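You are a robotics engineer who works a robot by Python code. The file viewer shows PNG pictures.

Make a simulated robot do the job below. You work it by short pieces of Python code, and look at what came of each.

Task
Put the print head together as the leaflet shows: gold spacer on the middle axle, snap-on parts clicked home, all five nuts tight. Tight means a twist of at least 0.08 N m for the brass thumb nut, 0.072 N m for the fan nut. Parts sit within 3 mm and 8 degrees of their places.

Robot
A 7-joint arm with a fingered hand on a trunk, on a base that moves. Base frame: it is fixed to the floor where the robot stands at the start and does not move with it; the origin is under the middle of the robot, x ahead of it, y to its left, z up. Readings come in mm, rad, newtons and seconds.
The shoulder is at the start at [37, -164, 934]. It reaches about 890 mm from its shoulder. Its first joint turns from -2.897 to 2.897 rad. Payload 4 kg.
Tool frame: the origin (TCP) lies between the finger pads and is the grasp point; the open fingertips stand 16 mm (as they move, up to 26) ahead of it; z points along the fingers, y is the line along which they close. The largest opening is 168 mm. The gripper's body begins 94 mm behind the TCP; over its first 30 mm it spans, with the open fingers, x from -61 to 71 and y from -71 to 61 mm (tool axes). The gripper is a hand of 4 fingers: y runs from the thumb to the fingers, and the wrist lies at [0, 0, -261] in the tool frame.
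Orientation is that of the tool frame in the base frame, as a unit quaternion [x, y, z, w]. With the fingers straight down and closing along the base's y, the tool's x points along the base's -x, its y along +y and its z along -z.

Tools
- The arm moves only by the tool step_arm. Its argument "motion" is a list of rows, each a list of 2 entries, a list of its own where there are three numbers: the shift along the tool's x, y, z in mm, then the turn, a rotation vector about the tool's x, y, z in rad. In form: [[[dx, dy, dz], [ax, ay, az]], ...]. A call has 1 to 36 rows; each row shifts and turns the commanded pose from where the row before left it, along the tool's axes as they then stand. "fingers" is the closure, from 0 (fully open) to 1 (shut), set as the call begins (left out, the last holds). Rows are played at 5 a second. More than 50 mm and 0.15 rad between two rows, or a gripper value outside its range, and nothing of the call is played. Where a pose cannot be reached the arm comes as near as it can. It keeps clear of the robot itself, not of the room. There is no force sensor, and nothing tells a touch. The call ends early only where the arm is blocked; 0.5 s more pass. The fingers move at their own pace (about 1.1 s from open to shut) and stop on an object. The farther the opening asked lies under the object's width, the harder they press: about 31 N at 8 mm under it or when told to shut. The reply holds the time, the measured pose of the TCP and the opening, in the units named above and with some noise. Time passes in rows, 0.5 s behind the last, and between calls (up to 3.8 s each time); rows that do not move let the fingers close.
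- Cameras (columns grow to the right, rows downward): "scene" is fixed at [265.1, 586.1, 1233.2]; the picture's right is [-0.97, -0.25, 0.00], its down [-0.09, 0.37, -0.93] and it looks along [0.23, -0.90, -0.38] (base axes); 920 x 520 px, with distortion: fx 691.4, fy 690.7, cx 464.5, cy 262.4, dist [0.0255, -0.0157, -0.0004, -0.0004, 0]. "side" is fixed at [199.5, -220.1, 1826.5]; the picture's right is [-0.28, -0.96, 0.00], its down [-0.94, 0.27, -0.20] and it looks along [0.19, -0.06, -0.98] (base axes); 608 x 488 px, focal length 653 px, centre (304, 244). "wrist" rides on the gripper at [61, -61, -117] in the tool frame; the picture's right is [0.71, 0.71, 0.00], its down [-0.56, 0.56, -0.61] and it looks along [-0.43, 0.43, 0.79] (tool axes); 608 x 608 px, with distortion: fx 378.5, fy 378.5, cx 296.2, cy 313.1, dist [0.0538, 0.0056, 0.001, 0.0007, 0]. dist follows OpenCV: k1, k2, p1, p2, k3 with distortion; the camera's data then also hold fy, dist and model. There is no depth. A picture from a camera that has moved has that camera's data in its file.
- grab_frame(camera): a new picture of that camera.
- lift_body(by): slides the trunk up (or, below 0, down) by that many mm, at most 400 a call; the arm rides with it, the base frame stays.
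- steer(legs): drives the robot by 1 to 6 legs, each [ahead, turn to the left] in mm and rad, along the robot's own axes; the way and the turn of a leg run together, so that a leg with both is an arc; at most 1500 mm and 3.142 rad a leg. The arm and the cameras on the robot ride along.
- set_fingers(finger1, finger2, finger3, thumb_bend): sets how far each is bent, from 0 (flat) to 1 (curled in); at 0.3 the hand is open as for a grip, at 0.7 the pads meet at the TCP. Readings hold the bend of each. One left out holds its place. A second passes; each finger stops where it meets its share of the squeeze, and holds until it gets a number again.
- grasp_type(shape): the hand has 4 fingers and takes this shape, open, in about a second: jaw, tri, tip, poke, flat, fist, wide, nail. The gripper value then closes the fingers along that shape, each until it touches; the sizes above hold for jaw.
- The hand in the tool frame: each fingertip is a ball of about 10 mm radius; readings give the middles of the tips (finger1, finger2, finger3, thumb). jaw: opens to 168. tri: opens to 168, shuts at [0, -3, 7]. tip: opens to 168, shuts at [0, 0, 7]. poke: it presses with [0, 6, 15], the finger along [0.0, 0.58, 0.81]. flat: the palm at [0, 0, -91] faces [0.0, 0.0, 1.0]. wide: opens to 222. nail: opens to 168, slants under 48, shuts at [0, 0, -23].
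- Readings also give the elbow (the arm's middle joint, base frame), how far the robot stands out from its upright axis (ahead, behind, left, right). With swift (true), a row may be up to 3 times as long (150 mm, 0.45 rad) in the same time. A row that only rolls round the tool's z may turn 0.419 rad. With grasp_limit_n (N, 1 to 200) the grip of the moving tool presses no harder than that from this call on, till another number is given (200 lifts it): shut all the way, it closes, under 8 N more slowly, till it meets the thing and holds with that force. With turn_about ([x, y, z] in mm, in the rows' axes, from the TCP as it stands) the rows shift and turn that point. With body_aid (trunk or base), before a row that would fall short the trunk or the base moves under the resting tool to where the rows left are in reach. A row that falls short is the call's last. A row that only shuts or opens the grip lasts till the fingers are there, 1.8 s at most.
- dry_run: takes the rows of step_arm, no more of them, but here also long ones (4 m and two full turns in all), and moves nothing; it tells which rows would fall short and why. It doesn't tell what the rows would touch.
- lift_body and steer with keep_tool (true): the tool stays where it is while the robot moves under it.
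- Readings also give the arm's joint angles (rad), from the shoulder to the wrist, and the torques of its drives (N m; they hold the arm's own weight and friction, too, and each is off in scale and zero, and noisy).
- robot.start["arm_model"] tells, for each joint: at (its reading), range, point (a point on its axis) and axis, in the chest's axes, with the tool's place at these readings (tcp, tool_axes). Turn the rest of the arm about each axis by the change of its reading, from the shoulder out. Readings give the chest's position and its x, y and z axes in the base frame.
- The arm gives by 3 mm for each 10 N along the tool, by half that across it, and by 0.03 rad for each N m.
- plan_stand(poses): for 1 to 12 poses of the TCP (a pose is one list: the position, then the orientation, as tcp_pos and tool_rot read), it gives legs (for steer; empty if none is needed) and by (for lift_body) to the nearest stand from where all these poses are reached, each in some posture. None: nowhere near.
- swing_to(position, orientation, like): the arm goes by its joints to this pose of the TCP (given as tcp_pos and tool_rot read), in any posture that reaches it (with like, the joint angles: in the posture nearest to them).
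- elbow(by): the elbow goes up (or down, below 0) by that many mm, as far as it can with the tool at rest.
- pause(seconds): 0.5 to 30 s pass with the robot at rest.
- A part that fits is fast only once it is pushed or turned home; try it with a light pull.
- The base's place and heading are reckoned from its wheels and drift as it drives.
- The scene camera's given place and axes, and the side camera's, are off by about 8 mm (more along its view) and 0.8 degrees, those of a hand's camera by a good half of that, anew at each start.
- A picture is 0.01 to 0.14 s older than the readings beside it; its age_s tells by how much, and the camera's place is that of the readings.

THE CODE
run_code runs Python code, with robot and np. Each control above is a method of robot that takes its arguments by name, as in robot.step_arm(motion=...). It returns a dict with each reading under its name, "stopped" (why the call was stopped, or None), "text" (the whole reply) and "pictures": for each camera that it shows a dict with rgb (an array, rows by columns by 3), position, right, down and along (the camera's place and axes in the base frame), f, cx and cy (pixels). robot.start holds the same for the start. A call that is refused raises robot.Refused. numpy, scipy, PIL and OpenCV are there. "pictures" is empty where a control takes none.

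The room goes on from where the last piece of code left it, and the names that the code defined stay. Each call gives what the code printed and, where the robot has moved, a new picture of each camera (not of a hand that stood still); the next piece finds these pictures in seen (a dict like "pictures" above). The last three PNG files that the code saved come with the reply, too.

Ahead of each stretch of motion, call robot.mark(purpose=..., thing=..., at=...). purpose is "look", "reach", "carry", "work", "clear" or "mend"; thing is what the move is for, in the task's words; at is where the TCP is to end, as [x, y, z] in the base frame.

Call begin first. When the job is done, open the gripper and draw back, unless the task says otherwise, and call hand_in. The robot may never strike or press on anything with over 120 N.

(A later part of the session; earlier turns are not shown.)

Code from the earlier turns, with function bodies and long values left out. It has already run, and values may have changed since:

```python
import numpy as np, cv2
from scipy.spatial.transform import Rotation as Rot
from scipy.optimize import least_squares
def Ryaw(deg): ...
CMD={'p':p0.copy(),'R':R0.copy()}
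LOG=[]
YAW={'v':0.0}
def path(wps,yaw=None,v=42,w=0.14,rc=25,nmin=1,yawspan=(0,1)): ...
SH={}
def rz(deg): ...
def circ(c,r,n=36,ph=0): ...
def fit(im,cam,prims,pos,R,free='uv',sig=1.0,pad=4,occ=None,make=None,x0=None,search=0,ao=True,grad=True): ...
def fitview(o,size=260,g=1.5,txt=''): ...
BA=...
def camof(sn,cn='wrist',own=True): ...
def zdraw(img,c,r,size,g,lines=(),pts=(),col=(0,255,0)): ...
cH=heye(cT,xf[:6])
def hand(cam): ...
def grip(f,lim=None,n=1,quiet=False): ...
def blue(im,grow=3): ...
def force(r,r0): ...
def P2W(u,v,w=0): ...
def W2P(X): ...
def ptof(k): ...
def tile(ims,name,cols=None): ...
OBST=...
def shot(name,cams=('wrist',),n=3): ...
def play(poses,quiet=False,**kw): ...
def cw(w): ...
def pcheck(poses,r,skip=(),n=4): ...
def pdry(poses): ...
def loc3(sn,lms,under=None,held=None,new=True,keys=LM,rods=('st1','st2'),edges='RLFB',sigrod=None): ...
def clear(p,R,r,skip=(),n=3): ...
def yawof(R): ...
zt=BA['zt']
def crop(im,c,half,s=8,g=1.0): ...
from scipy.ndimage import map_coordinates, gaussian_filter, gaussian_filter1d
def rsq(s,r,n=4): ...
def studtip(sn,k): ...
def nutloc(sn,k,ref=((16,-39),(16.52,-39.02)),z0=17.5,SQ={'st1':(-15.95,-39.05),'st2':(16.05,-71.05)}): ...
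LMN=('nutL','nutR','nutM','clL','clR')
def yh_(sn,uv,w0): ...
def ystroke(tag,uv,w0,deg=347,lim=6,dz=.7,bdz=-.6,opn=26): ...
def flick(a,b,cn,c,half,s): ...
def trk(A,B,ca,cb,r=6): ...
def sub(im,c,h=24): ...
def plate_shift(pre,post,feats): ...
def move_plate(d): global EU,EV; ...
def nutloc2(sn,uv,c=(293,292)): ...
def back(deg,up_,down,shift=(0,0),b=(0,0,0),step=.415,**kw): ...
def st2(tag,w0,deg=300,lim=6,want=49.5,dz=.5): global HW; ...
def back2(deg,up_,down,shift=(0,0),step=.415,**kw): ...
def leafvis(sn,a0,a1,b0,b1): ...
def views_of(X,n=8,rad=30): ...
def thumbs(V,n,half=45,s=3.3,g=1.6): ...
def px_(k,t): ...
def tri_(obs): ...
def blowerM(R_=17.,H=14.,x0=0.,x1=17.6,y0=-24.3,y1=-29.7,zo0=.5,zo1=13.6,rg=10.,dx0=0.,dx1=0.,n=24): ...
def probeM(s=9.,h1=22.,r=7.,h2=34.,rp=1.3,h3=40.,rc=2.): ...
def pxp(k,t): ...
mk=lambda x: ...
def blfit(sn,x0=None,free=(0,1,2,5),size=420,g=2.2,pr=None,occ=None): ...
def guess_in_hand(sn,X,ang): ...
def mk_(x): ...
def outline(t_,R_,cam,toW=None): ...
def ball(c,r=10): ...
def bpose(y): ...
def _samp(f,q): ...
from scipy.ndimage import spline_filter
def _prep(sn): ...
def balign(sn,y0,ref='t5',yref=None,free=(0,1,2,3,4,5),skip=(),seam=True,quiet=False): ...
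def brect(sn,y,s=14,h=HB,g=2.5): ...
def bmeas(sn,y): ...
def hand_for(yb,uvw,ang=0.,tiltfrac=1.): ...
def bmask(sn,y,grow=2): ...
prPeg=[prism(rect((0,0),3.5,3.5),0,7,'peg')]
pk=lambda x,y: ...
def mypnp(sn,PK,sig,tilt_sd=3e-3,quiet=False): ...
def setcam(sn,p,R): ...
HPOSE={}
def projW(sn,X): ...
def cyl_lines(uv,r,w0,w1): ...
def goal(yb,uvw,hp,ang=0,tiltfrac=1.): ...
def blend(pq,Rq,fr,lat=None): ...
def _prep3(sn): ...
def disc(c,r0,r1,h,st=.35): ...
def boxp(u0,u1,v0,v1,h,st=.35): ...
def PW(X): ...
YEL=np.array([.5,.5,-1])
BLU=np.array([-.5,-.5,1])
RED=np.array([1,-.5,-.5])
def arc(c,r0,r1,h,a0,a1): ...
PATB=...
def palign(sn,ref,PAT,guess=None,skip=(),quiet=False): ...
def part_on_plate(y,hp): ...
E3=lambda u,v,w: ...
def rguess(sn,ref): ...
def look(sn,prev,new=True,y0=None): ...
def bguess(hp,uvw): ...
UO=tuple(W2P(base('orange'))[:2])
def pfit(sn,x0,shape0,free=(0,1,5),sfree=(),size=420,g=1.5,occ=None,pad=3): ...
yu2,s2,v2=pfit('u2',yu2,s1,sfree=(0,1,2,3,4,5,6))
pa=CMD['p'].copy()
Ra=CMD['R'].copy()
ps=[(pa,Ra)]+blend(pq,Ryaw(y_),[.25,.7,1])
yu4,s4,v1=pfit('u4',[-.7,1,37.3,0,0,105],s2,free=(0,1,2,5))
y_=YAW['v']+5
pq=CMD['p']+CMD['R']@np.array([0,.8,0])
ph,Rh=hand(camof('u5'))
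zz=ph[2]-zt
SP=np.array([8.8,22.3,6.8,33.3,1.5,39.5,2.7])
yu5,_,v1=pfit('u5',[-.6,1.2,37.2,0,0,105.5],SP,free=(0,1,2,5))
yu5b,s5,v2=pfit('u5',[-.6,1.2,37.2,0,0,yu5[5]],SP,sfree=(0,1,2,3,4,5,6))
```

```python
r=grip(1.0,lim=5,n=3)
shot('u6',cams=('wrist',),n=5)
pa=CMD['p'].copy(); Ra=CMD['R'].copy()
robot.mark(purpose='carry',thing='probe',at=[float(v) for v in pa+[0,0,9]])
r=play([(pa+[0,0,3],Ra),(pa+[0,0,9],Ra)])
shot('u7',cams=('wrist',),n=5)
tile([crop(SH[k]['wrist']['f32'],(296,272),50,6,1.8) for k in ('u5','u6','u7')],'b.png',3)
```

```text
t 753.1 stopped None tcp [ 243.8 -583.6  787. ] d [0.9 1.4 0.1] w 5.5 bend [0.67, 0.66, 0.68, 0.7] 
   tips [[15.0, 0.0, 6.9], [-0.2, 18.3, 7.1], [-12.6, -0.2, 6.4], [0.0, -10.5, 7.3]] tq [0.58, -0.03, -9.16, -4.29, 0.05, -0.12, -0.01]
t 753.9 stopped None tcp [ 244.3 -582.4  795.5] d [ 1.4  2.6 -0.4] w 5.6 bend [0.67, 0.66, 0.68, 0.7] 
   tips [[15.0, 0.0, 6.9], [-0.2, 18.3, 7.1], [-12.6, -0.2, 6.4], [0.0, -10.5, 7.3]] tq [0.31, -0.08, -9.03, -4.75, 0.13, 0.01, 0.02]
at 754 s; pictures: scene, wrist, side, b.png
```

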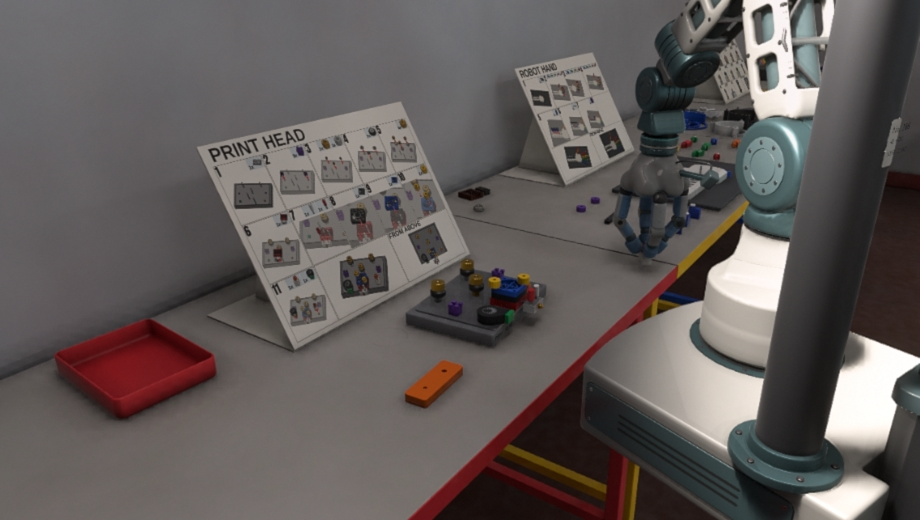

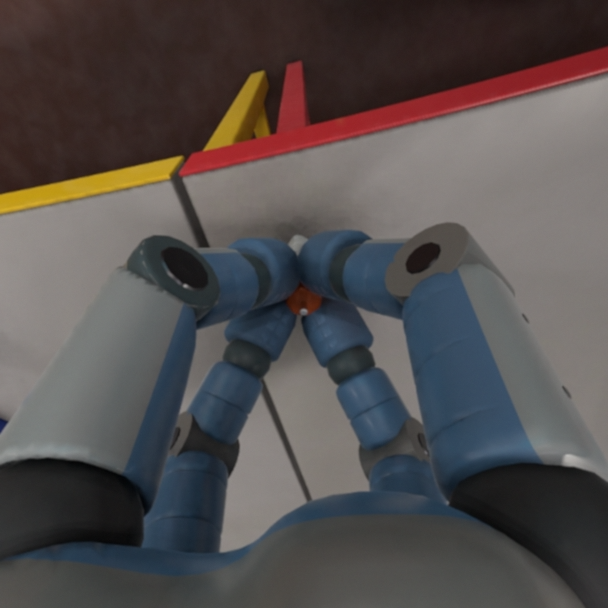

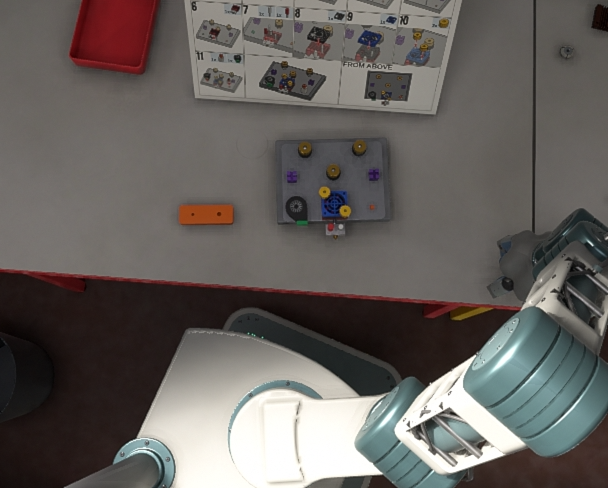

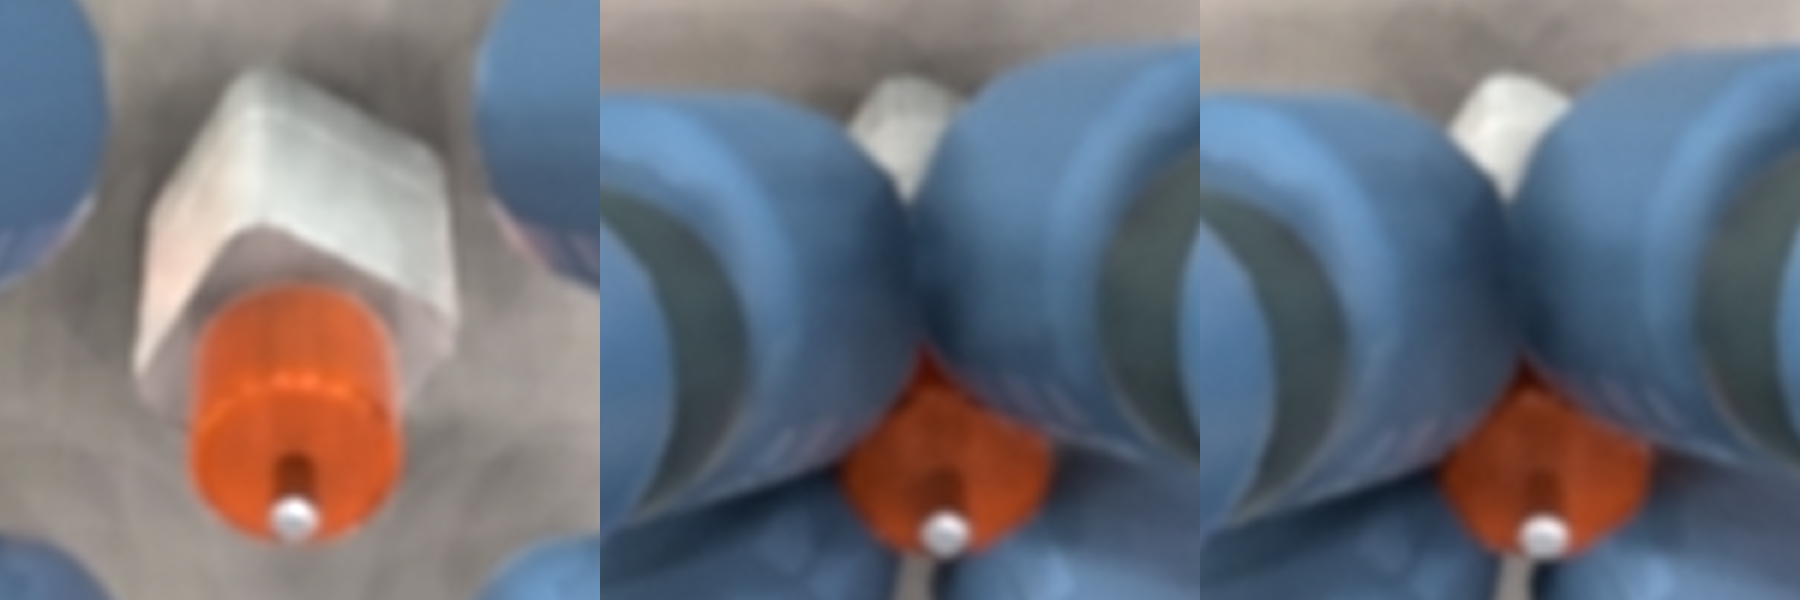

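```python
def subpix_blob(sn,c,r=6):
    f=SH[sn]['wrist']['f32']; x,y=int(round(c[0])),int(round(c[1])); P=f[y-r:y+r+1,x-r:x+r+1]; m=P.min(2); w=np.clip((m-(m.min()+.45*np.ptp(m)))/(.15*np.ptp(m)),0,1)
    yy,xx=np.mgrid[y-r:y+r+1,x-r:x+r+1]; w=w*(np.hypot(xx-c[0],yy-c[1])<4.6); return np.array([(w*xx).sum(),(w*yy).sum()])/w.sum(),np.sqrt(w.sum()/np.pi)
def corner_edges(sn,y,S=SP,span=(-8,8),sg=None,thr=2,show_=False):
    "silhouette of the base's lower edge next to its near corner: offsets along the outward normal"
    t_,R_=bpose(y); P=rsq(S[0],S[6],n=8); P=np.vstack([P,P[:1]]); s=np.r_[0,np.cumsum(np.linalg.norm(np.diff(P,axis=0),axis=1))]; ss=np.arange(0,s[-1],.3)
    Q=np.c_[np.interp(ss,s,P[:,0]),np.interp(ss,s,P[:,1])]; T=np.roll(Q,-1,0)-np.roll(Q,1,0); T/=np.linalg.norm(T,axis=1)[:,None]; N=np.c_[T[:,1],-T[:,0]]
    cp=(cH.t-t_)@R_; vis=((cp[:2]-Q)*N).sum(1)>8
    L=spline_filter(cv2.GaussianBlur(SH[sn]['wrist']['f32'].mean(2),(0,0),.5).astype(float)); bm=blue(SH[sn]['wrist'],thr); out=[]
    for q,n in zip(Q[vis],N[vis]):
        u0=cH.proj((np.r_[q,0]@R_.T+t_)[None])[0]; u1=cH.proj((np.r_[q+np.array([-n[1],n[0]])*.2,0]@R_.T+t_)[None])[0]; tt=(u1-u0)/np.linalg.norm(u1-u0); nn=np.array([tt[1],-tt[0]]); nn*=-np.sign(nn[1]) if abs(nn[1])>.05 else 1
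        d=np.arange(-2.6,2.61,.1); U=u0+d[:,None]*nn
        if bm[U[[0,26,-1],1].round().astype(int),U[[0,26,-1],0].round().astype(int)].any(): continue
        v=map_coordinates(L,[U[:,1],U[:,0]],order=3,prefilter=False); g=np.gradient(v)*(sg or np.sign(v[-5:].mean()-v[:5].mean())); g=np.maximum(g-.5*g.max(),0)
        out.append((q,u0+nn*(g*d).sum()/g.sum(),nn,abs(v[-5:].mean()-v[:5].mean())))
    return out
def ppose(sn,y0,pin0=None,zfix=None,S=SP,tilt_sd=3.,yaw_sd=6.,quiet=False,ref=None,thr=2):
    y=np.array(y0,float); y0=y.copy()
    for it in range(3):
        t_,R_=bpose(y); pin,rad=subpix_blob(sn,cH.proj((np.array([0,0,S[5]])@R_.T+t_)[None])[0] if pin0 is None or it else pin0); Ed=corner_edges(sn,y,S,thr=thr)
        Q=np.array([np.r_[e[0],0] for e in Ed]); U=np.array([e[1] for e in Ed]); Nn=np.array([e[2] for e in Ed])
        def f(x):
            t_,R_=bpose(x); return np.r_[((cH.proj(Q@R_.T+t_)-U)*Nn).sum(1)/.25,(cH.proj((np.array([0,0,S[5]])@R_.T+t_)[None])[0]-pin)/.1,(x[2]-(y0[2] if zfix is None else zfix))/.02,x[3:5]/tilt_sd,(x[5]-y0[5])/yaw_sd]
        o=least_squares(f,y,loss='soft_l1'); y=o.x
    if not quiet: print(sn,'probe in hand',y.round(2),'sd',np.sqrt(np.diag(np.linalg.inv(o.jac.T@o.jac))).round(2),'n',len(Ed),'res %.2f'%(o.fun[:len(Ed)].std()*.25),'contrast %.0f'%np.mean([e[3] for e in Ed]),'pin',pin.round(2),round(rad,2))
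    return y,U
def pview(sn,y,U=(),S=SP,size=560,g=1.8,r=50):
    t_,R_=bpose(y); L=[]
    for P,h in ((rsq(S[0],S[6]),0),(rsq(S[0],S[6]),S[1]),(circ((0,0),S[2],30),S[3]),(circ((0,0),S[4],12),S[5])):
        X=np.c_[P,np.full(len(P),h)]@R_.T+t_; L.append(cH.proj(np.vstack([X,X[:1]])))
    T=zdraw(SH[sn]['wrist']['rgb'],np.array([298,272]),r,size,g,L); s=size/(2*r)
    for u in U: cv2.circle(T,tuple(np.round((u-[298,272])*s+size/2).astype(int).tolist()),1,(255,0,0),-1)
    return T
SP=np.array([9.,22.3,6.85,33.2,1.5,39.4,3.])
ya,Ua=ppose('u5',[-.6,.9,37.3,0,0,105.7]); yb4,Ub=ppose('u4',[-.67,2.,37.3,0,0,110.5])
y6_,U6=ppose('u6',[1,4,37.3,0,0,106],pin0=(303.3,311)); y7_,U7=ppose('u7',y6_)
tile([pview('u5',ya,Ua),pview('u6',y6_,U6),pview('u7',y7_,U7)],'a.png',3)
```

```text
u5 probe in hand [ -0.37   0.61  37.3    0.35   0.27 104.6 ] sd [0.03 0.02 0.02 0.08 0.09 0.26] n 106 res 0.36 contrast 38 pin [295.05 308.39] 3.42
u4 probe in hand [ -0.46   1.76  37.3    0.2    0.29 110.05] sd [0.02 0.02 0.02 0.08 0.08 0.22] n 106 res 0.37 contrast 38 pin [296.81 310.11] 3.12
u6 probe in hand [  0.85   2.9   37.3    1.56  -0.18 100.71] sd [0.16 0.1  0.02 0.17 0.24 1.44] n 34 res 0.17 contrast 34 pin [303.72 310.76] 3.36
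u7 probe in hand [  1.5    3.05  37.3    1.55   1.25 103.05] sd [0.14 0.09 0.02 0.14 0.22 1.31] n 37 res 0.18 contrast 52 pin [303.35 311.43] 3.52
at 754 s; pictures: a.png
```

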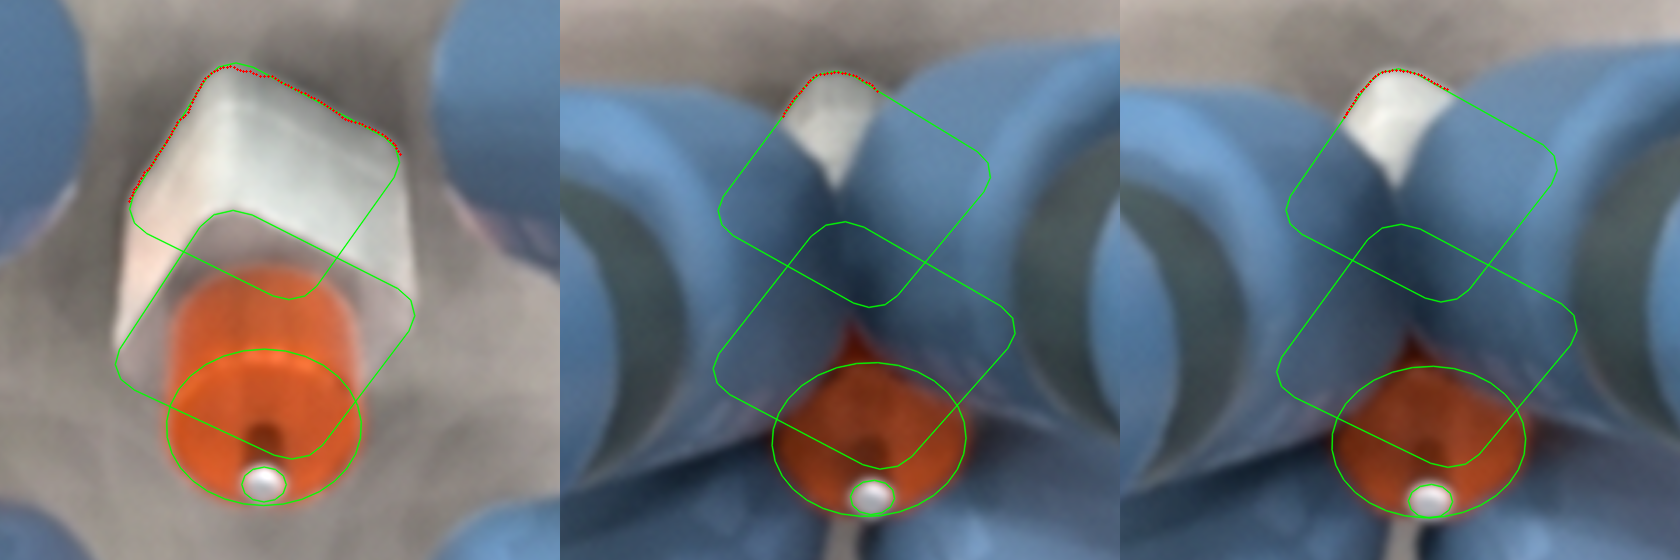

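```python
yP=np.array([1.5,3.05,37.3,1.4,1.1,103.5])
def hand_forP(yb,uvw,tiltfrac=1.): return hand_for(yb,uvw,ang=90,tiltfrac=tiltfrac)
pT,RT=hand_forP(yP,(*UO,39),0); yT=yawof(RT); print(W2P(pT),yT)
hov=pT-np.array([2.,2.8,-1.5]); pa=CMD['p'].copy()
ps,y=path([pa+[12,12,42],np.r_[hov[:2]+[-50,-50],hov[2]+3],hov],yT,rc=40,yawspan=(.1,.85))
OBST.pop('probe',None)
print(len(ps),pcheck(ps,15),pdry(ps)); print([np.round(W2P(q[0]),0).tolist() for q in ps])
robot.mark(purpose='carry',thing='probe',at=[float(v) for v in hov])
r=play(ps); YAW['v']=y
shot('u8',cams=('wrist',),n=6)
y8_,U8=ppose('u8',yP); tile([pview('u8',y8_,U8),crop(SH['u8']['wrist']['f32'],(298,240),35,8,1.6)],'a.png',2)
```

```text
[ 63.83 -60.32  76.3 ] -118.41659610784919
9 [(26.0, 'yn2M'), (30.9, 'st2'), (35.1, 'fanM'), (52.9, 'orange')] every row is in reach
[[284.0, -179.0, 37.0], [269.0, -171.0, 62.0], [236.0, -153.0, 69.0], [202.0, -136.0, 73.0], [168.0, -118.0, 76.0], [134.0, -100.0, 79.0], [100.0, -81.0, 79.0], [78.0, -68.0, 78.0], [67.0, -62.0, 78.0]]
t 756.3 stopped None tcp [ 417.3 -399.5  850. ] d [ 0.7  1.8 -0.8] w 5.6 bend [0.67, 0.66, 0.68, 0.7] 
   tips [[15.0, 0.0, 6.9], [-0.2, 18.3, 7.1], [-12.6, -0.2, 6.4], [0.0, -10.5, 7.3]] tq [0.74, -0.43, -6.36, -5.01, -0.06, -0.11, 0.02]
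u8 probe in hand [  1.81   3.27  37.3    1.55   2.16 106.87] sd [0.18 0.09 0.02 0.14 0.27 1.52] n 37 res 0.24 contrast 46 pin [303.16 312.2 ] 3.84
at 756 s; pictures: scene, wrist, side, a.png
```

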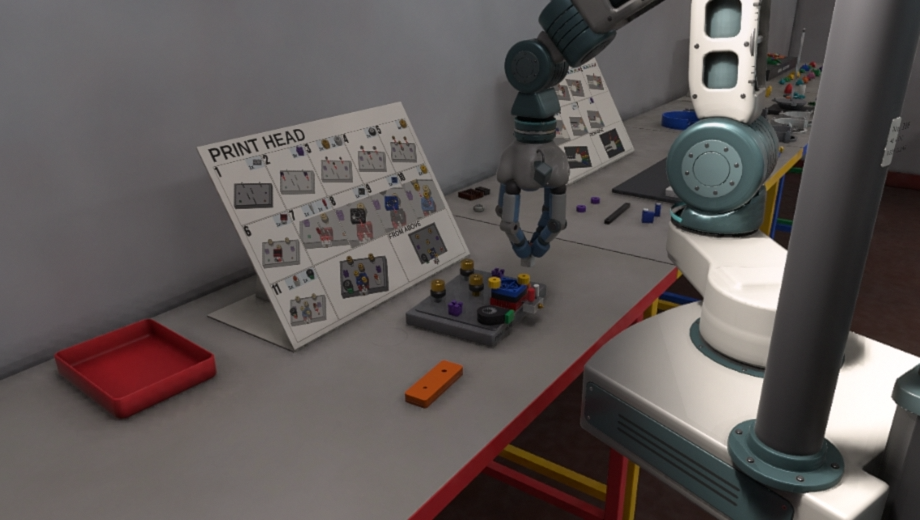

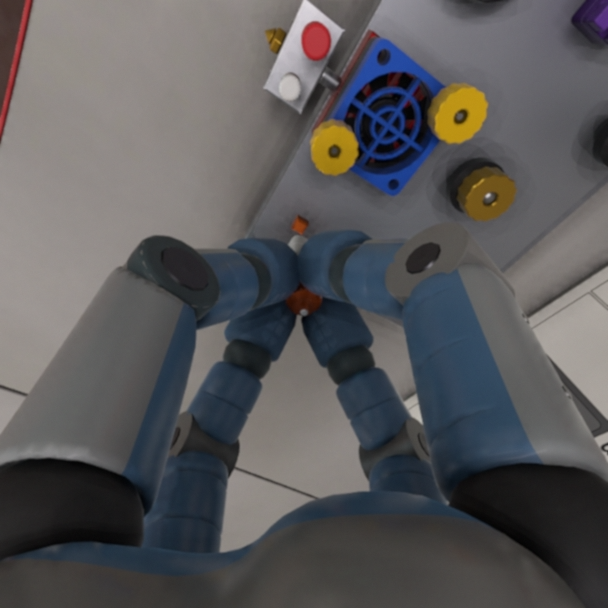

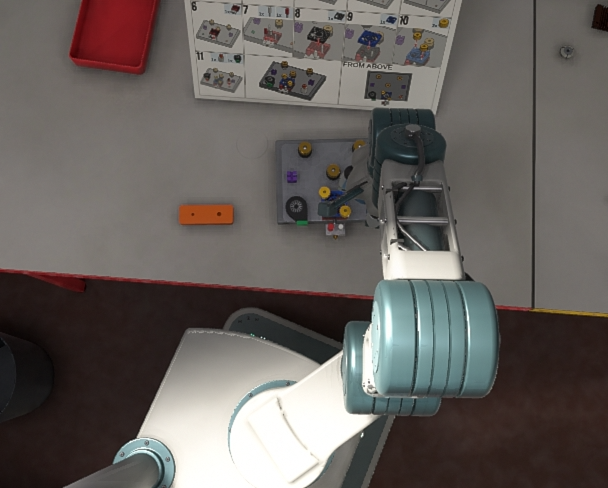

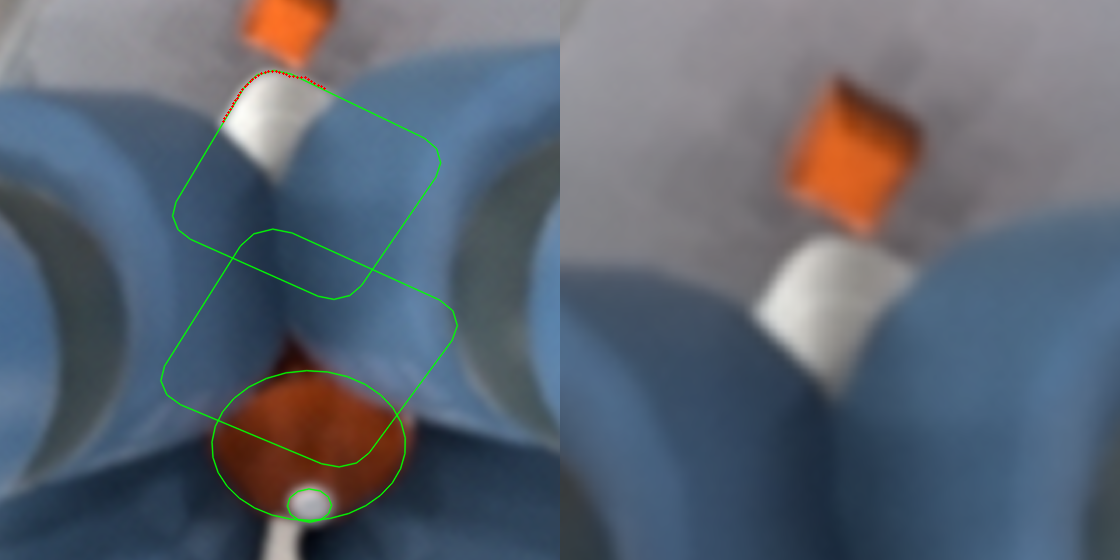

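```python
p,R,V=loc3('u8',LMN,None,None,new=False,rods=(),keys=('orange',),edges='RF'); print(W2P(p).round(2),yawof(R))
PAT2={k:v for k,v in PATB.items() if k in ('nutMh','yn1h','yn2h','guard','hBR','hFL','gB')}
hp8=palign('u8','t8',PAT2,guess=(p,R)); print(yawof(hp8[1]))
def pegfit(sn,hp,uv,occ,g=2):
    im=SH[sn]['wrist']
    def mk_(x): return prPeg,(P2W(x[0],x[1],0)-hp[0])@hp[1],hp[1].T@rz(BA['pl'][2]-90+x[2])
    xs=[uv[0],uv[1],0]; o=fit(im,cH,*mk_(xs),make=mk_,x0=(xs,[.1,.1,1.]),ao=False,occ=occ,pad=3); print('peg',o['x'].round(2),np.sqrt(np.diag(o['cov'])).round(2),'in hand',((P2W(*o['x'][:2],7)-hp[0])@hp[1]).round(2),'rms %.1f'%o['rms']); return o['x'],fitview(o,400,g,sn)
oc=blue(SH['u8']['wrist'],2); oc[234:,:]=True
xa,va=pegfit('u8',(p,R),UO,oc); xb_,vb=pegfit('u8',hp8,UO,oc); tile([va,vb],'a.png',2)
```

```text
u8 hand [ 418.68 -396.88  848.77] off [ 2.06  4.46 -2.03] tilt [4. 1.] {'orange': [-0.1, -0.2], 'axM@12': [0.0, -0.2]}
[ 62.22 -60.69  75.77] -118.70662000727951
u8 hand [ 62.29 -60.02  74.37] off [ 2.69  4.21 -3.43] rot [-0.6 -2.8 -4.6] {'nutMh': [0.0, 0.0], 'yn1h': [-0.1, 0.3], 'yn2h': [0.4, 0.2], 'guard': [-0.8, -2.3], 'hBR': [0.1, 0.4], 'hFL': [-0.1, 0.5], 'gB': [1.1, -0.8]}
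-118.97022426774566
peg [ 62.16 -57.49  -1.53] [0.1  0.11 1.51] in hand [ 0.66  2.87 68.78] rms 4.7
peg [ 61.59 -57.06  -0.85] [0.1  0.12 1.56] in hand [ 1.17  2.31 67.39] rms 4.8
at 756 s; pictures: a.png
```

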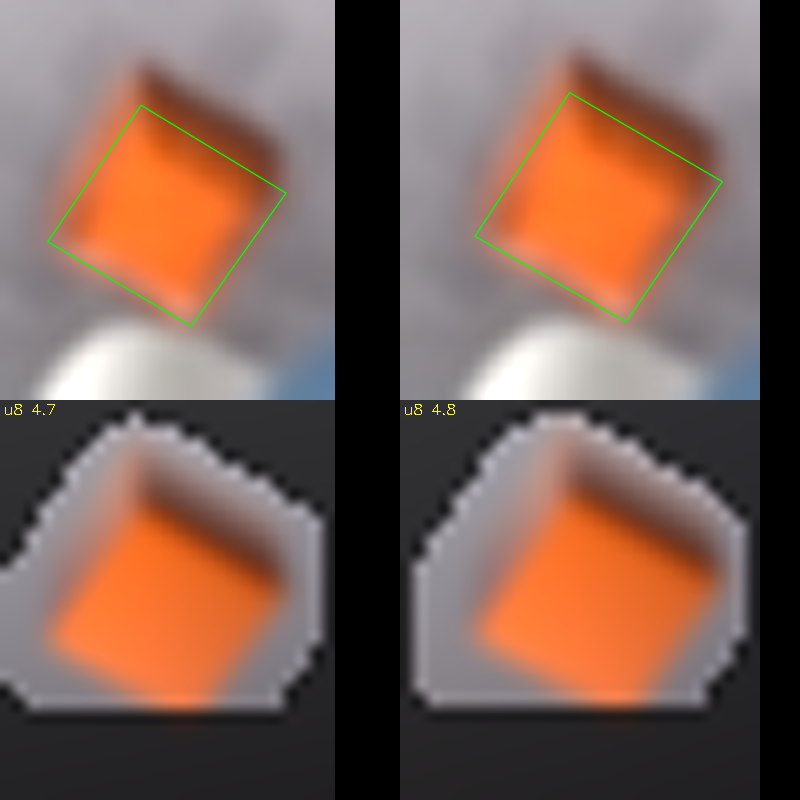

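```python
print(BA['h'].get('orange'),BA['h'].get('green'),W2P(ptof('orange')))
PAT2.pop('guard'); PAT2.pop('gB'); PAT2['guardc']=(np.vstack([boxp(-14,14,-56.2,-53.8,30),boxp(-1.2,1.2,-69,-41,30)]),BLU)
hp8=palign('u8','t8',PAT2,guess=(p,R))
def pegl(hp,uv,h=7,s=3.5): return [cH.proj((np.array([P2W(uv[0]+a,uv[1]+b,w_) for a,b in ((-s,-s),(s,-s),(s,s),(-s,s),(-s,-s))])-hp[0])@hp[1]) for w_ in (0,h)]
rgb=SH['u8']['wrist']['rgb']; Lm=np.repeat(np.clip((SH['u8']['wrist']['f32']@[.3,.59,.11]-30)*2.5,0,255)[...,None],3,2).astype(np.uint8)
tile([zdraw(rgb,np.array([300,225]),16,500,1.6,pegl((p,R),UO)),zdraw(rgb,np.array([300,225]),16,500,1.6,pegl(hp8,UO)),zdraw(Lm,np.array([300,225]),16,500,1.,pegl((p,R),UO)),zdraw(Lm,np.array([300,225]),16,500,1.),zdraw(rgb,np.array([300,225]),16,500,1.6)],'a.png',3)
tile([crop(SH['u8']['wrist']['f32'],(400,115),125,5,1.5)],'b.png',1)
```

```text
None None [ 63.09 -57.01   7.01]
u8 hand [ 62.3  -60.12  74.48] off [ 2.59  4.23 -3.32] rot [ 0.4 -3.  -4.5] {'nutMh': [0.0, -0.0], 'yn1h': [-0.1, 0.2], 'yn2h': [0.2, 0.1], 'hBR': [0.0, 0.4], 'hFL': [-0.2, 0.3], 'guardc': [-1.1, -2.1]}
at 756 s; pictures: a.png, b.png
```

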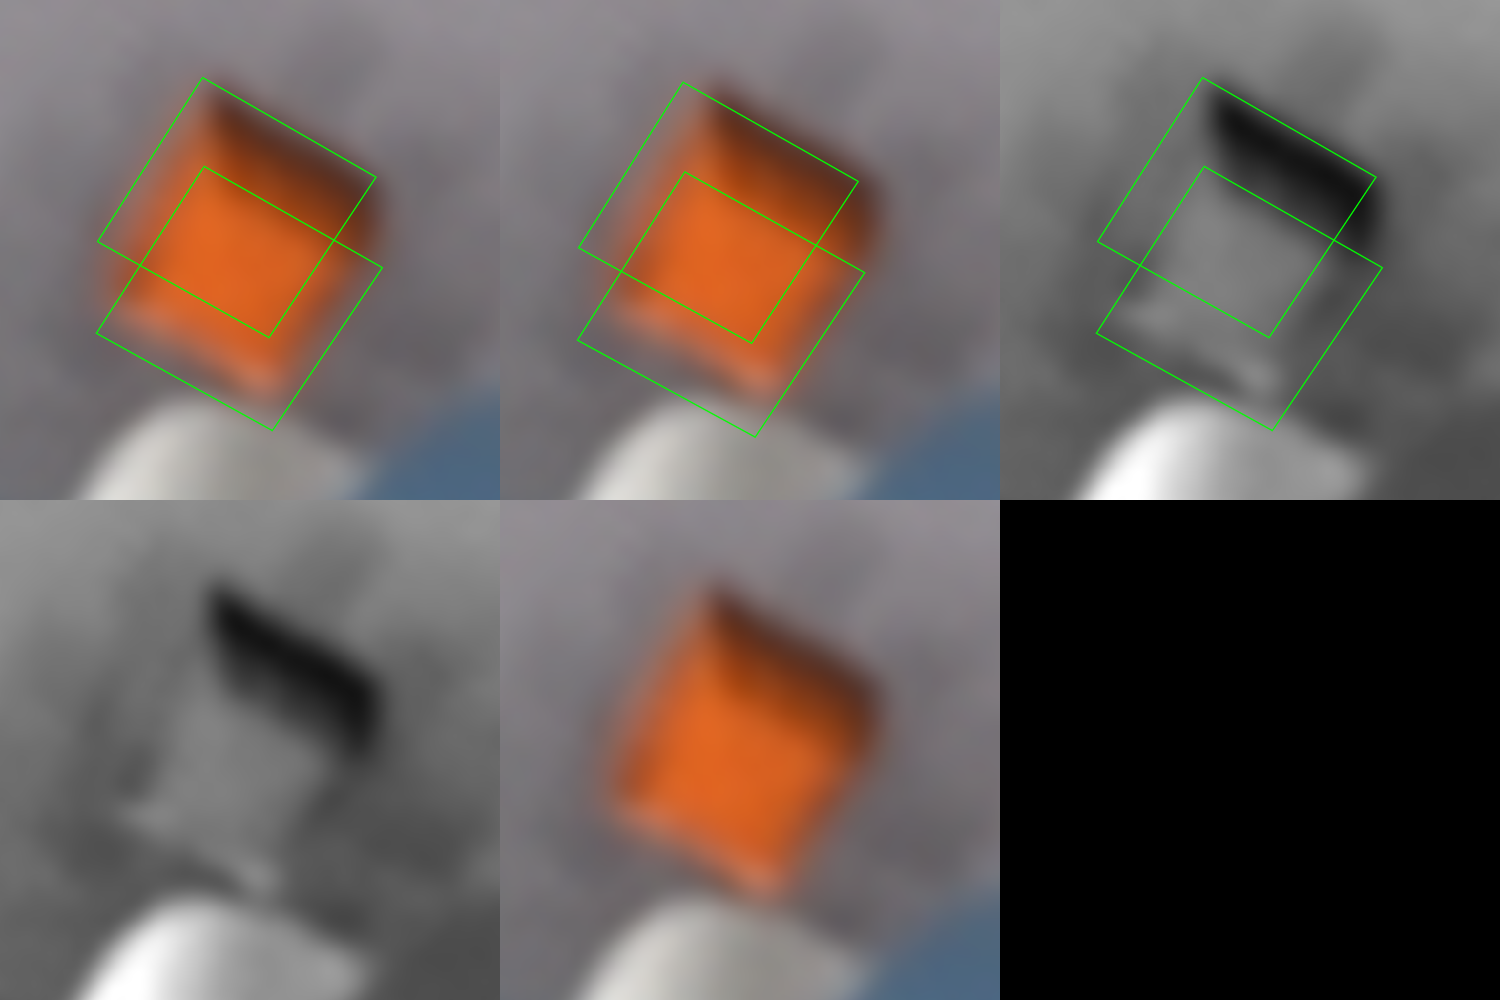

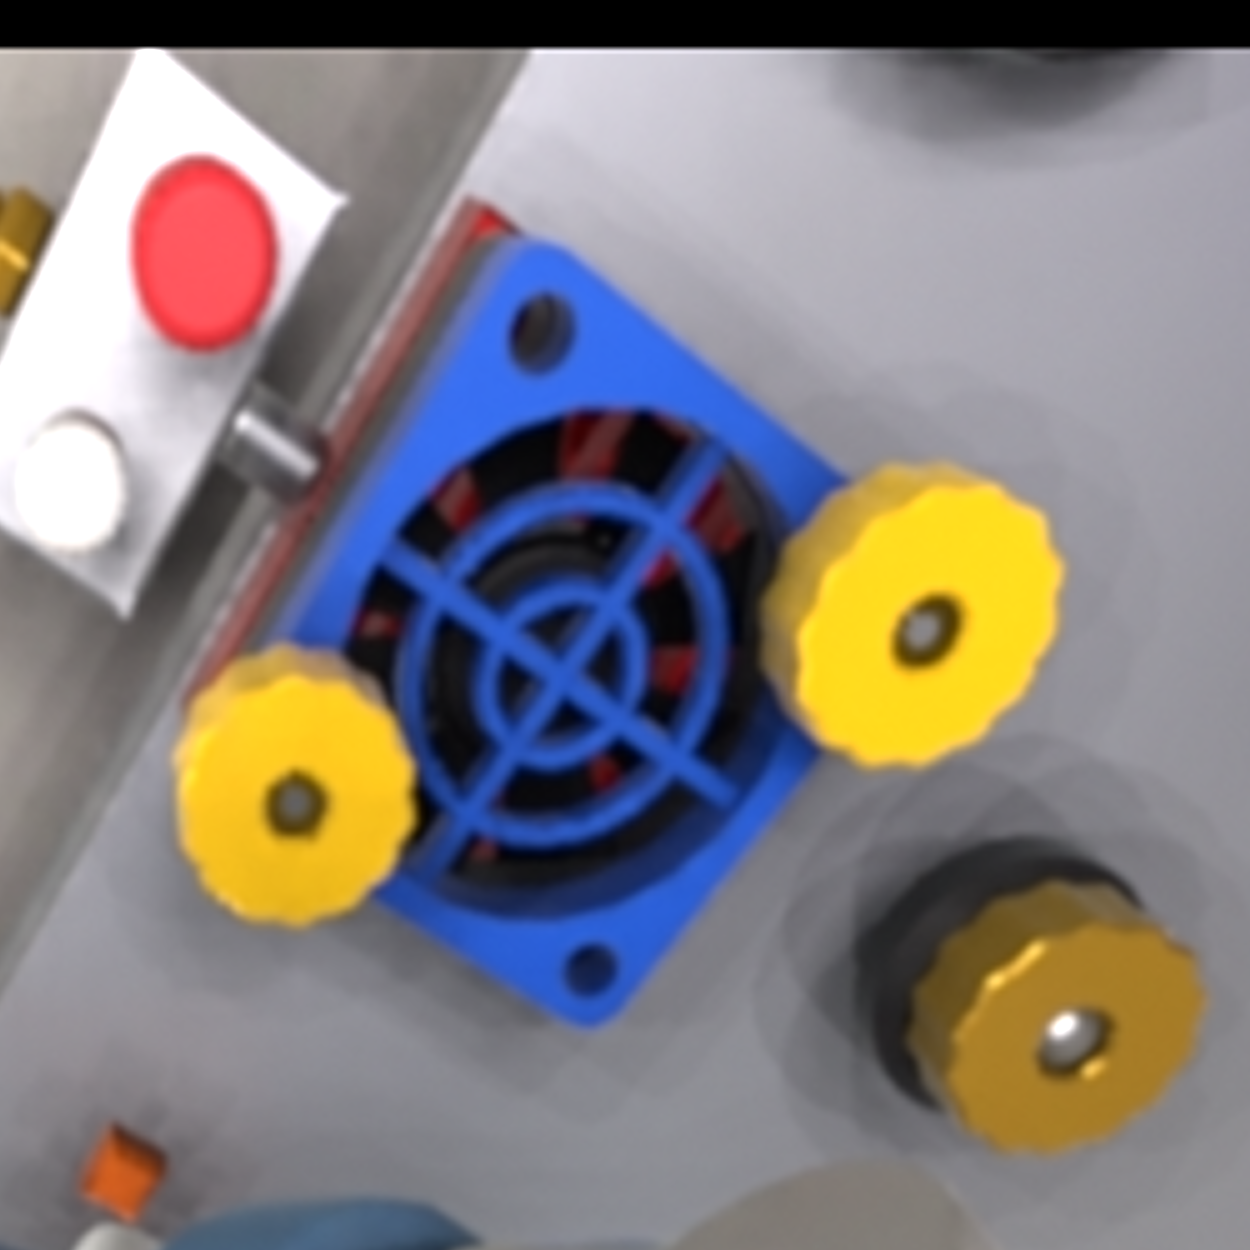

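```python
HPOSE['u8']=(p,R)
yP=np.array([1.55,3.15,37.3,1.4,1.4,104.5])
def goalP(yb,uvw,hp,tiltfrac=1.):
    pT,RT=hand_for(yb,uvw,90,tiltfrac); return CMD['p']+pT-hp[0],RT@hp[1].T@CMD['R']
pq,Rq=goalP(yP,(*UO,10.3),(p,R)); print((pq-CMD['p']).round(2),np.degrees(Rot.from_matrix(CMD['R'].T@Rq).as_rotvec()).round(2))
ps=blend(pq,Rq,[.15,.42,.7,.9,1],[.35,.7,1,1,1]); tp=np.array(LOG[-1]['r']['fingertips']); OFF=np.array([2.,4.,-2.])
pF,RF=hand_for(yP,(*UO,-2),90); print(pcheck(ps,tp,skip=('orange',)),clear(pF,RF,tp,skip=('orange',)))
robot.mark(purpose='carry',thing='probe',at=[float(v) for v in pq])
r=play(ps); YAW['v']=yawof(CMD['R'])
PATP={'nutMh':(disc((0,-.45),0,4.5,31),YEL),'yn1':(arc((-16,-39),7.3,10.5,40.7,0,150),YEL),'yn1h':(disc((-16,-39),0,3.6,40.7),YEL),'yn2':(arc((16,-71),7.3,10.5,40.7,-80,60),YEL),'yn2h':(disc((16,-71),0,3.6,40.7),YEL),
'hBR':(disc((16,-39),0,3.8,30),BLU),'hFL':(disc((-16,-71),0,3.8,30),BLU),'guardc':(disc((0,-55),0,6,30),BLU),'gC':(np.vstack([boxp(4,22.5,-36.5,-32.5,30),boxp(18.6,22.5,-55,-36.5,30)]),BLU),'red':(disc((-7.3,-93.8),3,6.3,34),RED),'nutM':(arc((0,-.45),8.3,11.5,31,0,110),YEL)}
def onpl(y,hp):
    t_,R_=bpose(y); X=hp[0]+hp[1]@t_; Rp=rz(BA['pl'][2]).T@hp[1]@R_; rv=rz(90)@np.degrees(Rot.from_matrix(Rp).as_rotvec()); return W2P(X).round(2),rv.round(2)
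def lookP(sn,prev,y0,new=True,zfix=37.3,skip=()):
    if new: shot(sn,cams=('wrist',),n=6)
    hp=palign(sn,'u8',PATP,guess=rguess(sn,prev),skip=skip); y,U=ppose(sn,y0,zfix=zfix); print('cmd',W2P(CMD['p']).round(2),'part',onpl(y,hp),'prior pose',onpl(yP,hp)[0]); tile([pview(sn,y,U)],'a.png',1); return y,hp
y9_,hp=lookP('u9','u8',yP)
```

```text
[ -0.52  -0.35 -28.23] [-1.2  -1.55  0.71]
[(8.4, 'yn2M'), (13.9, 'fanM'), (14.5, 'st2'), (365.7, 'wall')] [(4.7, 'yn2M'), (5.7, 'fanM'), (11.0, 'st2')]
t 757.5 stopped None tcp [ 417.5 -400.9  822.1] d [ 1.4  0.8 -0.5] w 5.6 bend [0.67, 0.66, 0.68, 0.7] 
   tips [[15.0, 0.0, 6.9], [-0.2, 18.3, 7.1], [-12.6, -0.2, 6.4], [0.0, -10.5, 7.3]] tq [0.45, -0.2, -6.9, -4.52, 0.07, -0.13, 0.01]
u9 hand [ 63.17 -61.23  47.99] off [ 1.81  4.02 -1.58] rot [ 0.8 -0.6  3.9] {'nutMh': [-0.0, -0.0], 'yn1': [0.0, 0.1], 'yn1h': [0.1, 0.2], 'yn2': [-0.1, -0.1], 'yn2h': [0.2, -0.0], 'hBR': [-0.0, 0.2], 'hFL': [-0.1, 0.4], 'guardc': [-0.2, -0.4], 'gC': [0.4, 0.1], 'red': [-0.0, 0.0], 'nutM': [-0.0, 0.0]}
u9 probe in hand [  1.65   3.18  37.3    1.88   1.89 105.12] sd [0.15 0.09 0.02 0.15 0.23 1.45] n 37 res 0.68 contrast 29 pin [303.46 312.36] 3.86
cmd [ 67.52 -61.95  49.57] part (array([ 63.43, -57.08,  10.75]), array([-0.33,  0.65,  0.83])) prior pose [ 63.52 -57.13  10.75]
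at 758 s; pictures: scene, wrist, side, a.png
```

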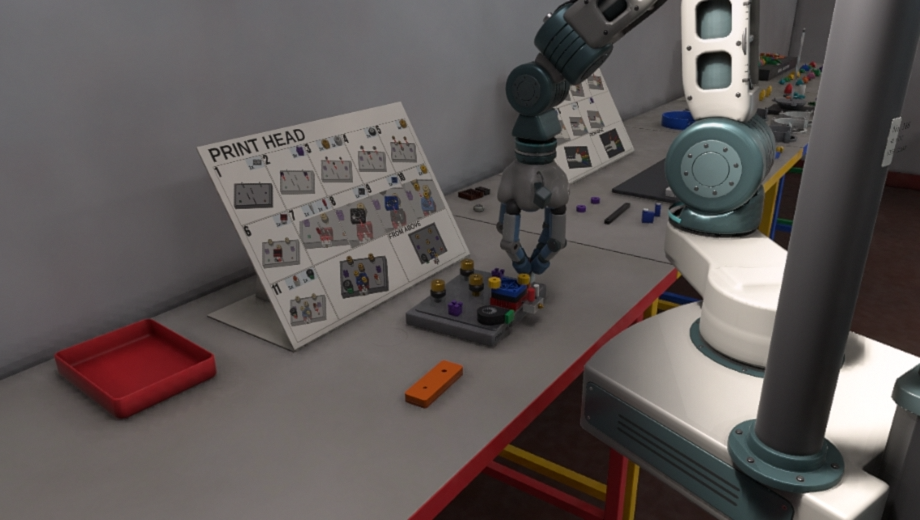

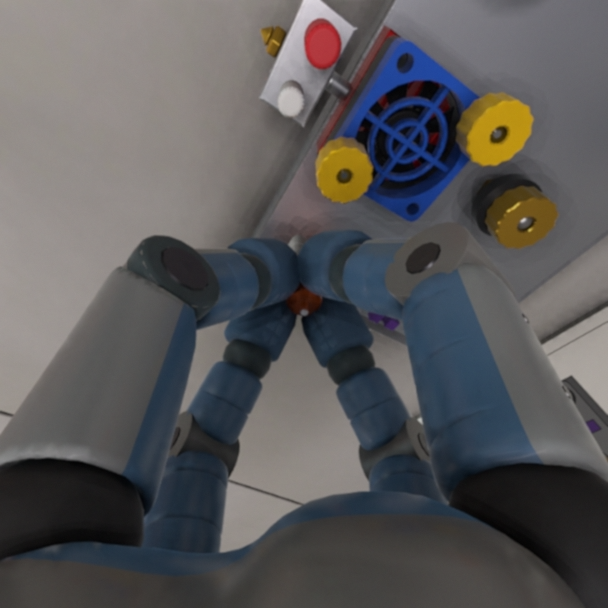

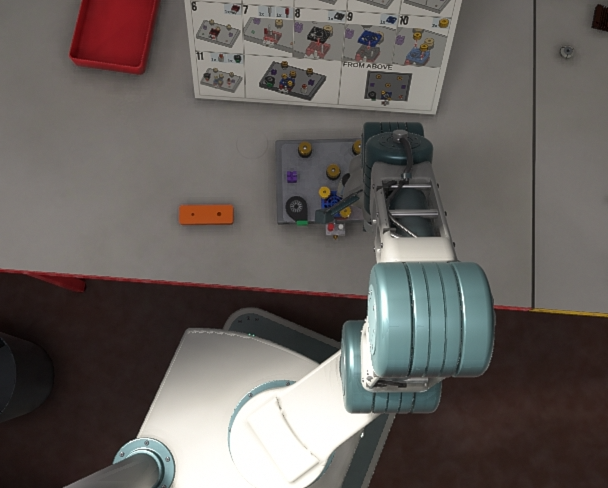

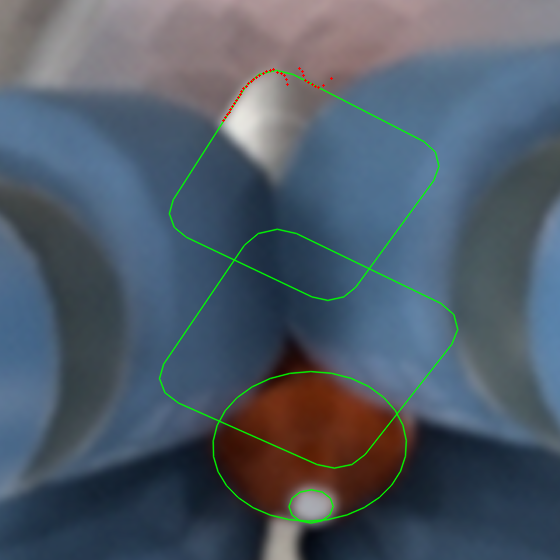

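```python
r0=LOG[-1]['r']; pa=CMD['p'].copy(); Ra=CMD['R'].copy(); sft=E3(-.15,.05,0)
robot.mark(purpose='work',thing='probe',at=[float(v) for v in pa+[0,0,-7]])
r=play([(pa+sft+[0,0,-d],Ra) for d in (2,4,5.5,7)]); print(force(r,r0).round(1))
y10_,hp=lookP('u10','u9',y9_)
```

```text
t 758.5 stopped None tcp [ 417.5 -401.   816.8] d [1.3 0.6 1.2] w 5.9 bend [0.67, 0.66, 0.68, 0.7] 
   tips [[15.0, 0.0, 6.9], [-0.2, 18.3, 7.1], [-12.6, -0.2, 6.4], [0.0, -10.5, 7.3]] tq [0.64, 0.09, -5.95, -3.95, 0.09, -0.12, -0.01]
[-0.1  0.7  3.7]
u10 hand [ 63.04 -61.2   42.32] off [ 1.79  4.01 -0.25] rot [0.7 0.2 0.1] {'nutMh': [-0.1, -0.0], 'yn1': [0.1, 0.2], 'yn1h': [0.2, 0.2], 'yn2': [0.2, -0.1], 'yn2h': [0.2, -0.1], 'hBR': [-0.1, 0.3], 'hFL': [-0.2, 0.5], 'guardc': [-0.3, -0.5], 'gC': [0.5, 0.1], 'red': [-0.0, -0.0], 'nutM': [0.2, -0.1]}
u10 probe in hand [  1.6    3.2   37.3    1.93   2.06 101.73] sd [0.13 0.07 0.02 0.12 0.2  1.1 ] n 37 res 0.44 contrast 25 pin [303.26 312.68] 3.81
cmd [ 67.37 -61.9   42.57] part (array([ 63.33, -57.04,   5.08]), array([-0.38,  0.85, -2.55])) prior pose [ 63.37 -57.11   5.08]
at 758 s; pictures: scene, wrist, side, a.png
```

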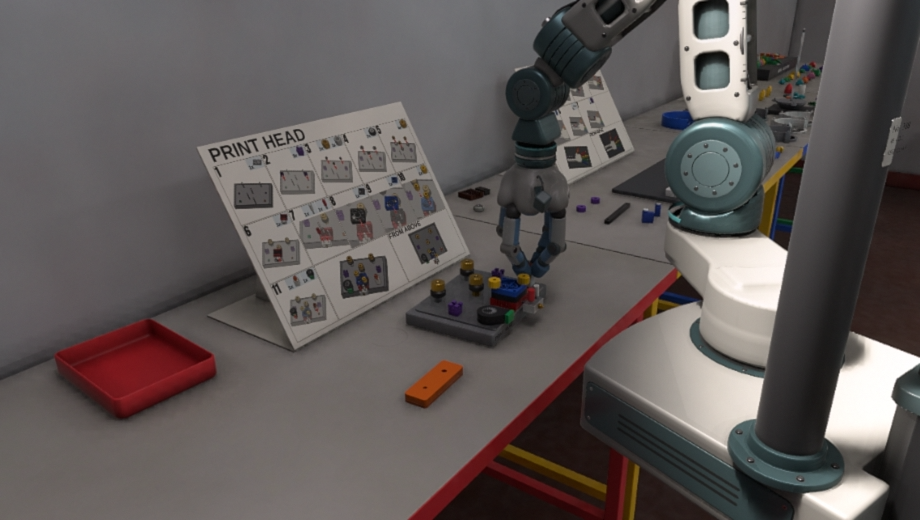

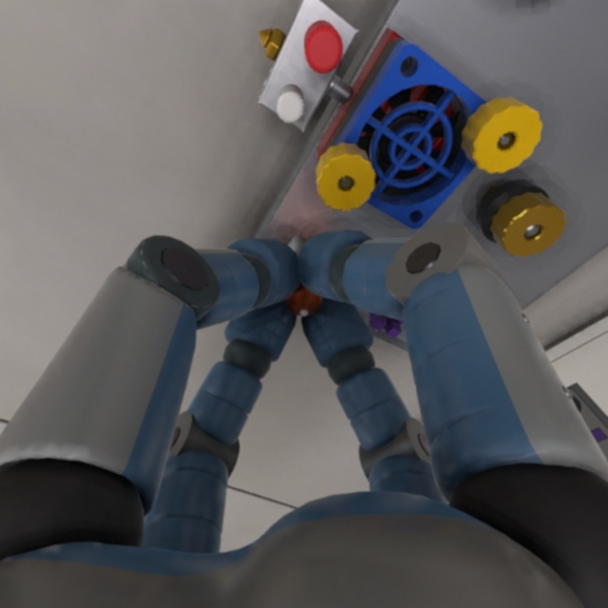

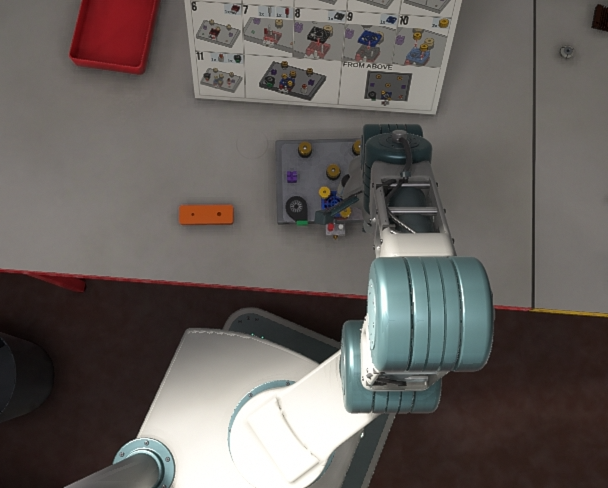

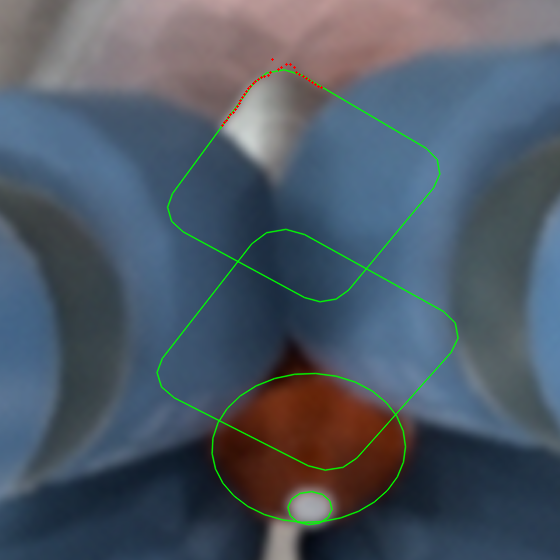

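```python
bP=np.array([1.85,2.45,0.])
def about(pR,deg,dz=0,sft=np.zeros(3)):
    p_,R_=pR; Rn=R_@Rot.from_rotvec([0,0,-np.radians(deg)]).as_matrix(); return (p_+R_@bP-Rn@bP+sft+[0,0,-dz],Rn)
c0=(CMD['p'].copy(),CMD['R'].copy())
r=play([about(c0,3.5,.3),about(c0,-3.5,.8),about(c0,0,1.2)]); print(force(r,r0).round(1))
y11_,hp=lookP('u11','u10',yP)
```

```text
t 759.4 stopped None tcp [ 416.9 -400.7  816.8] d [0.7 0.9 2.4] w 6.1 bend [0.67, 0.66, 0.68, 0.7] 
   tips [[15.0, 0.0, 6.9], [-0.2, 18.3, 7.1], [-12.6, -0.2, 6.4], [-0.2, -10.2, 6.7]] tq [0.09, -0.33, -5.98, -4.55, 0.17, -0.2, -0.03]
[-1.4  0.2  3.9]
u11 hand [ 62.93 -60.94  40.8 ] off [ 2.07  4.05 -0.58] rot [-3.1  0.1 -2.7] {'nutMh': [-0.1, -0.1], 'yn1': [-0.0, 0.2], 'yn1h': [0.2, 0.1], 'yn2': [0.2, -0.0], 'yn2h': [-0.1, 0.0], 'hBR': [-0.1, 0.3], 'hFL': [-0.2, 0.5], 'guardc': [-0.3, -0.5], 'gC': [0.7, 0.2], 'red': [0.1, 0.0], 'nutM': [0.0, 0.0]}
u11 probe in hand [  1.42   3.09  37.3    2.55   1.77 101.  ] sd [0.15 0.08 0.02 0.13 0.23 1.32] n 36 res 0.25 contrast 23 pin [303.88 313.09] 3.69
cmd [ 67.37 -61.9   41.37] part (array([ 63.48, -56.91,   3.56]), array([-1.01,  0.53, -3.44])) prior pose [ 63.38 -56.83   3.56]
at 759 s; pictures: scene, wrist, side, a.png
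```

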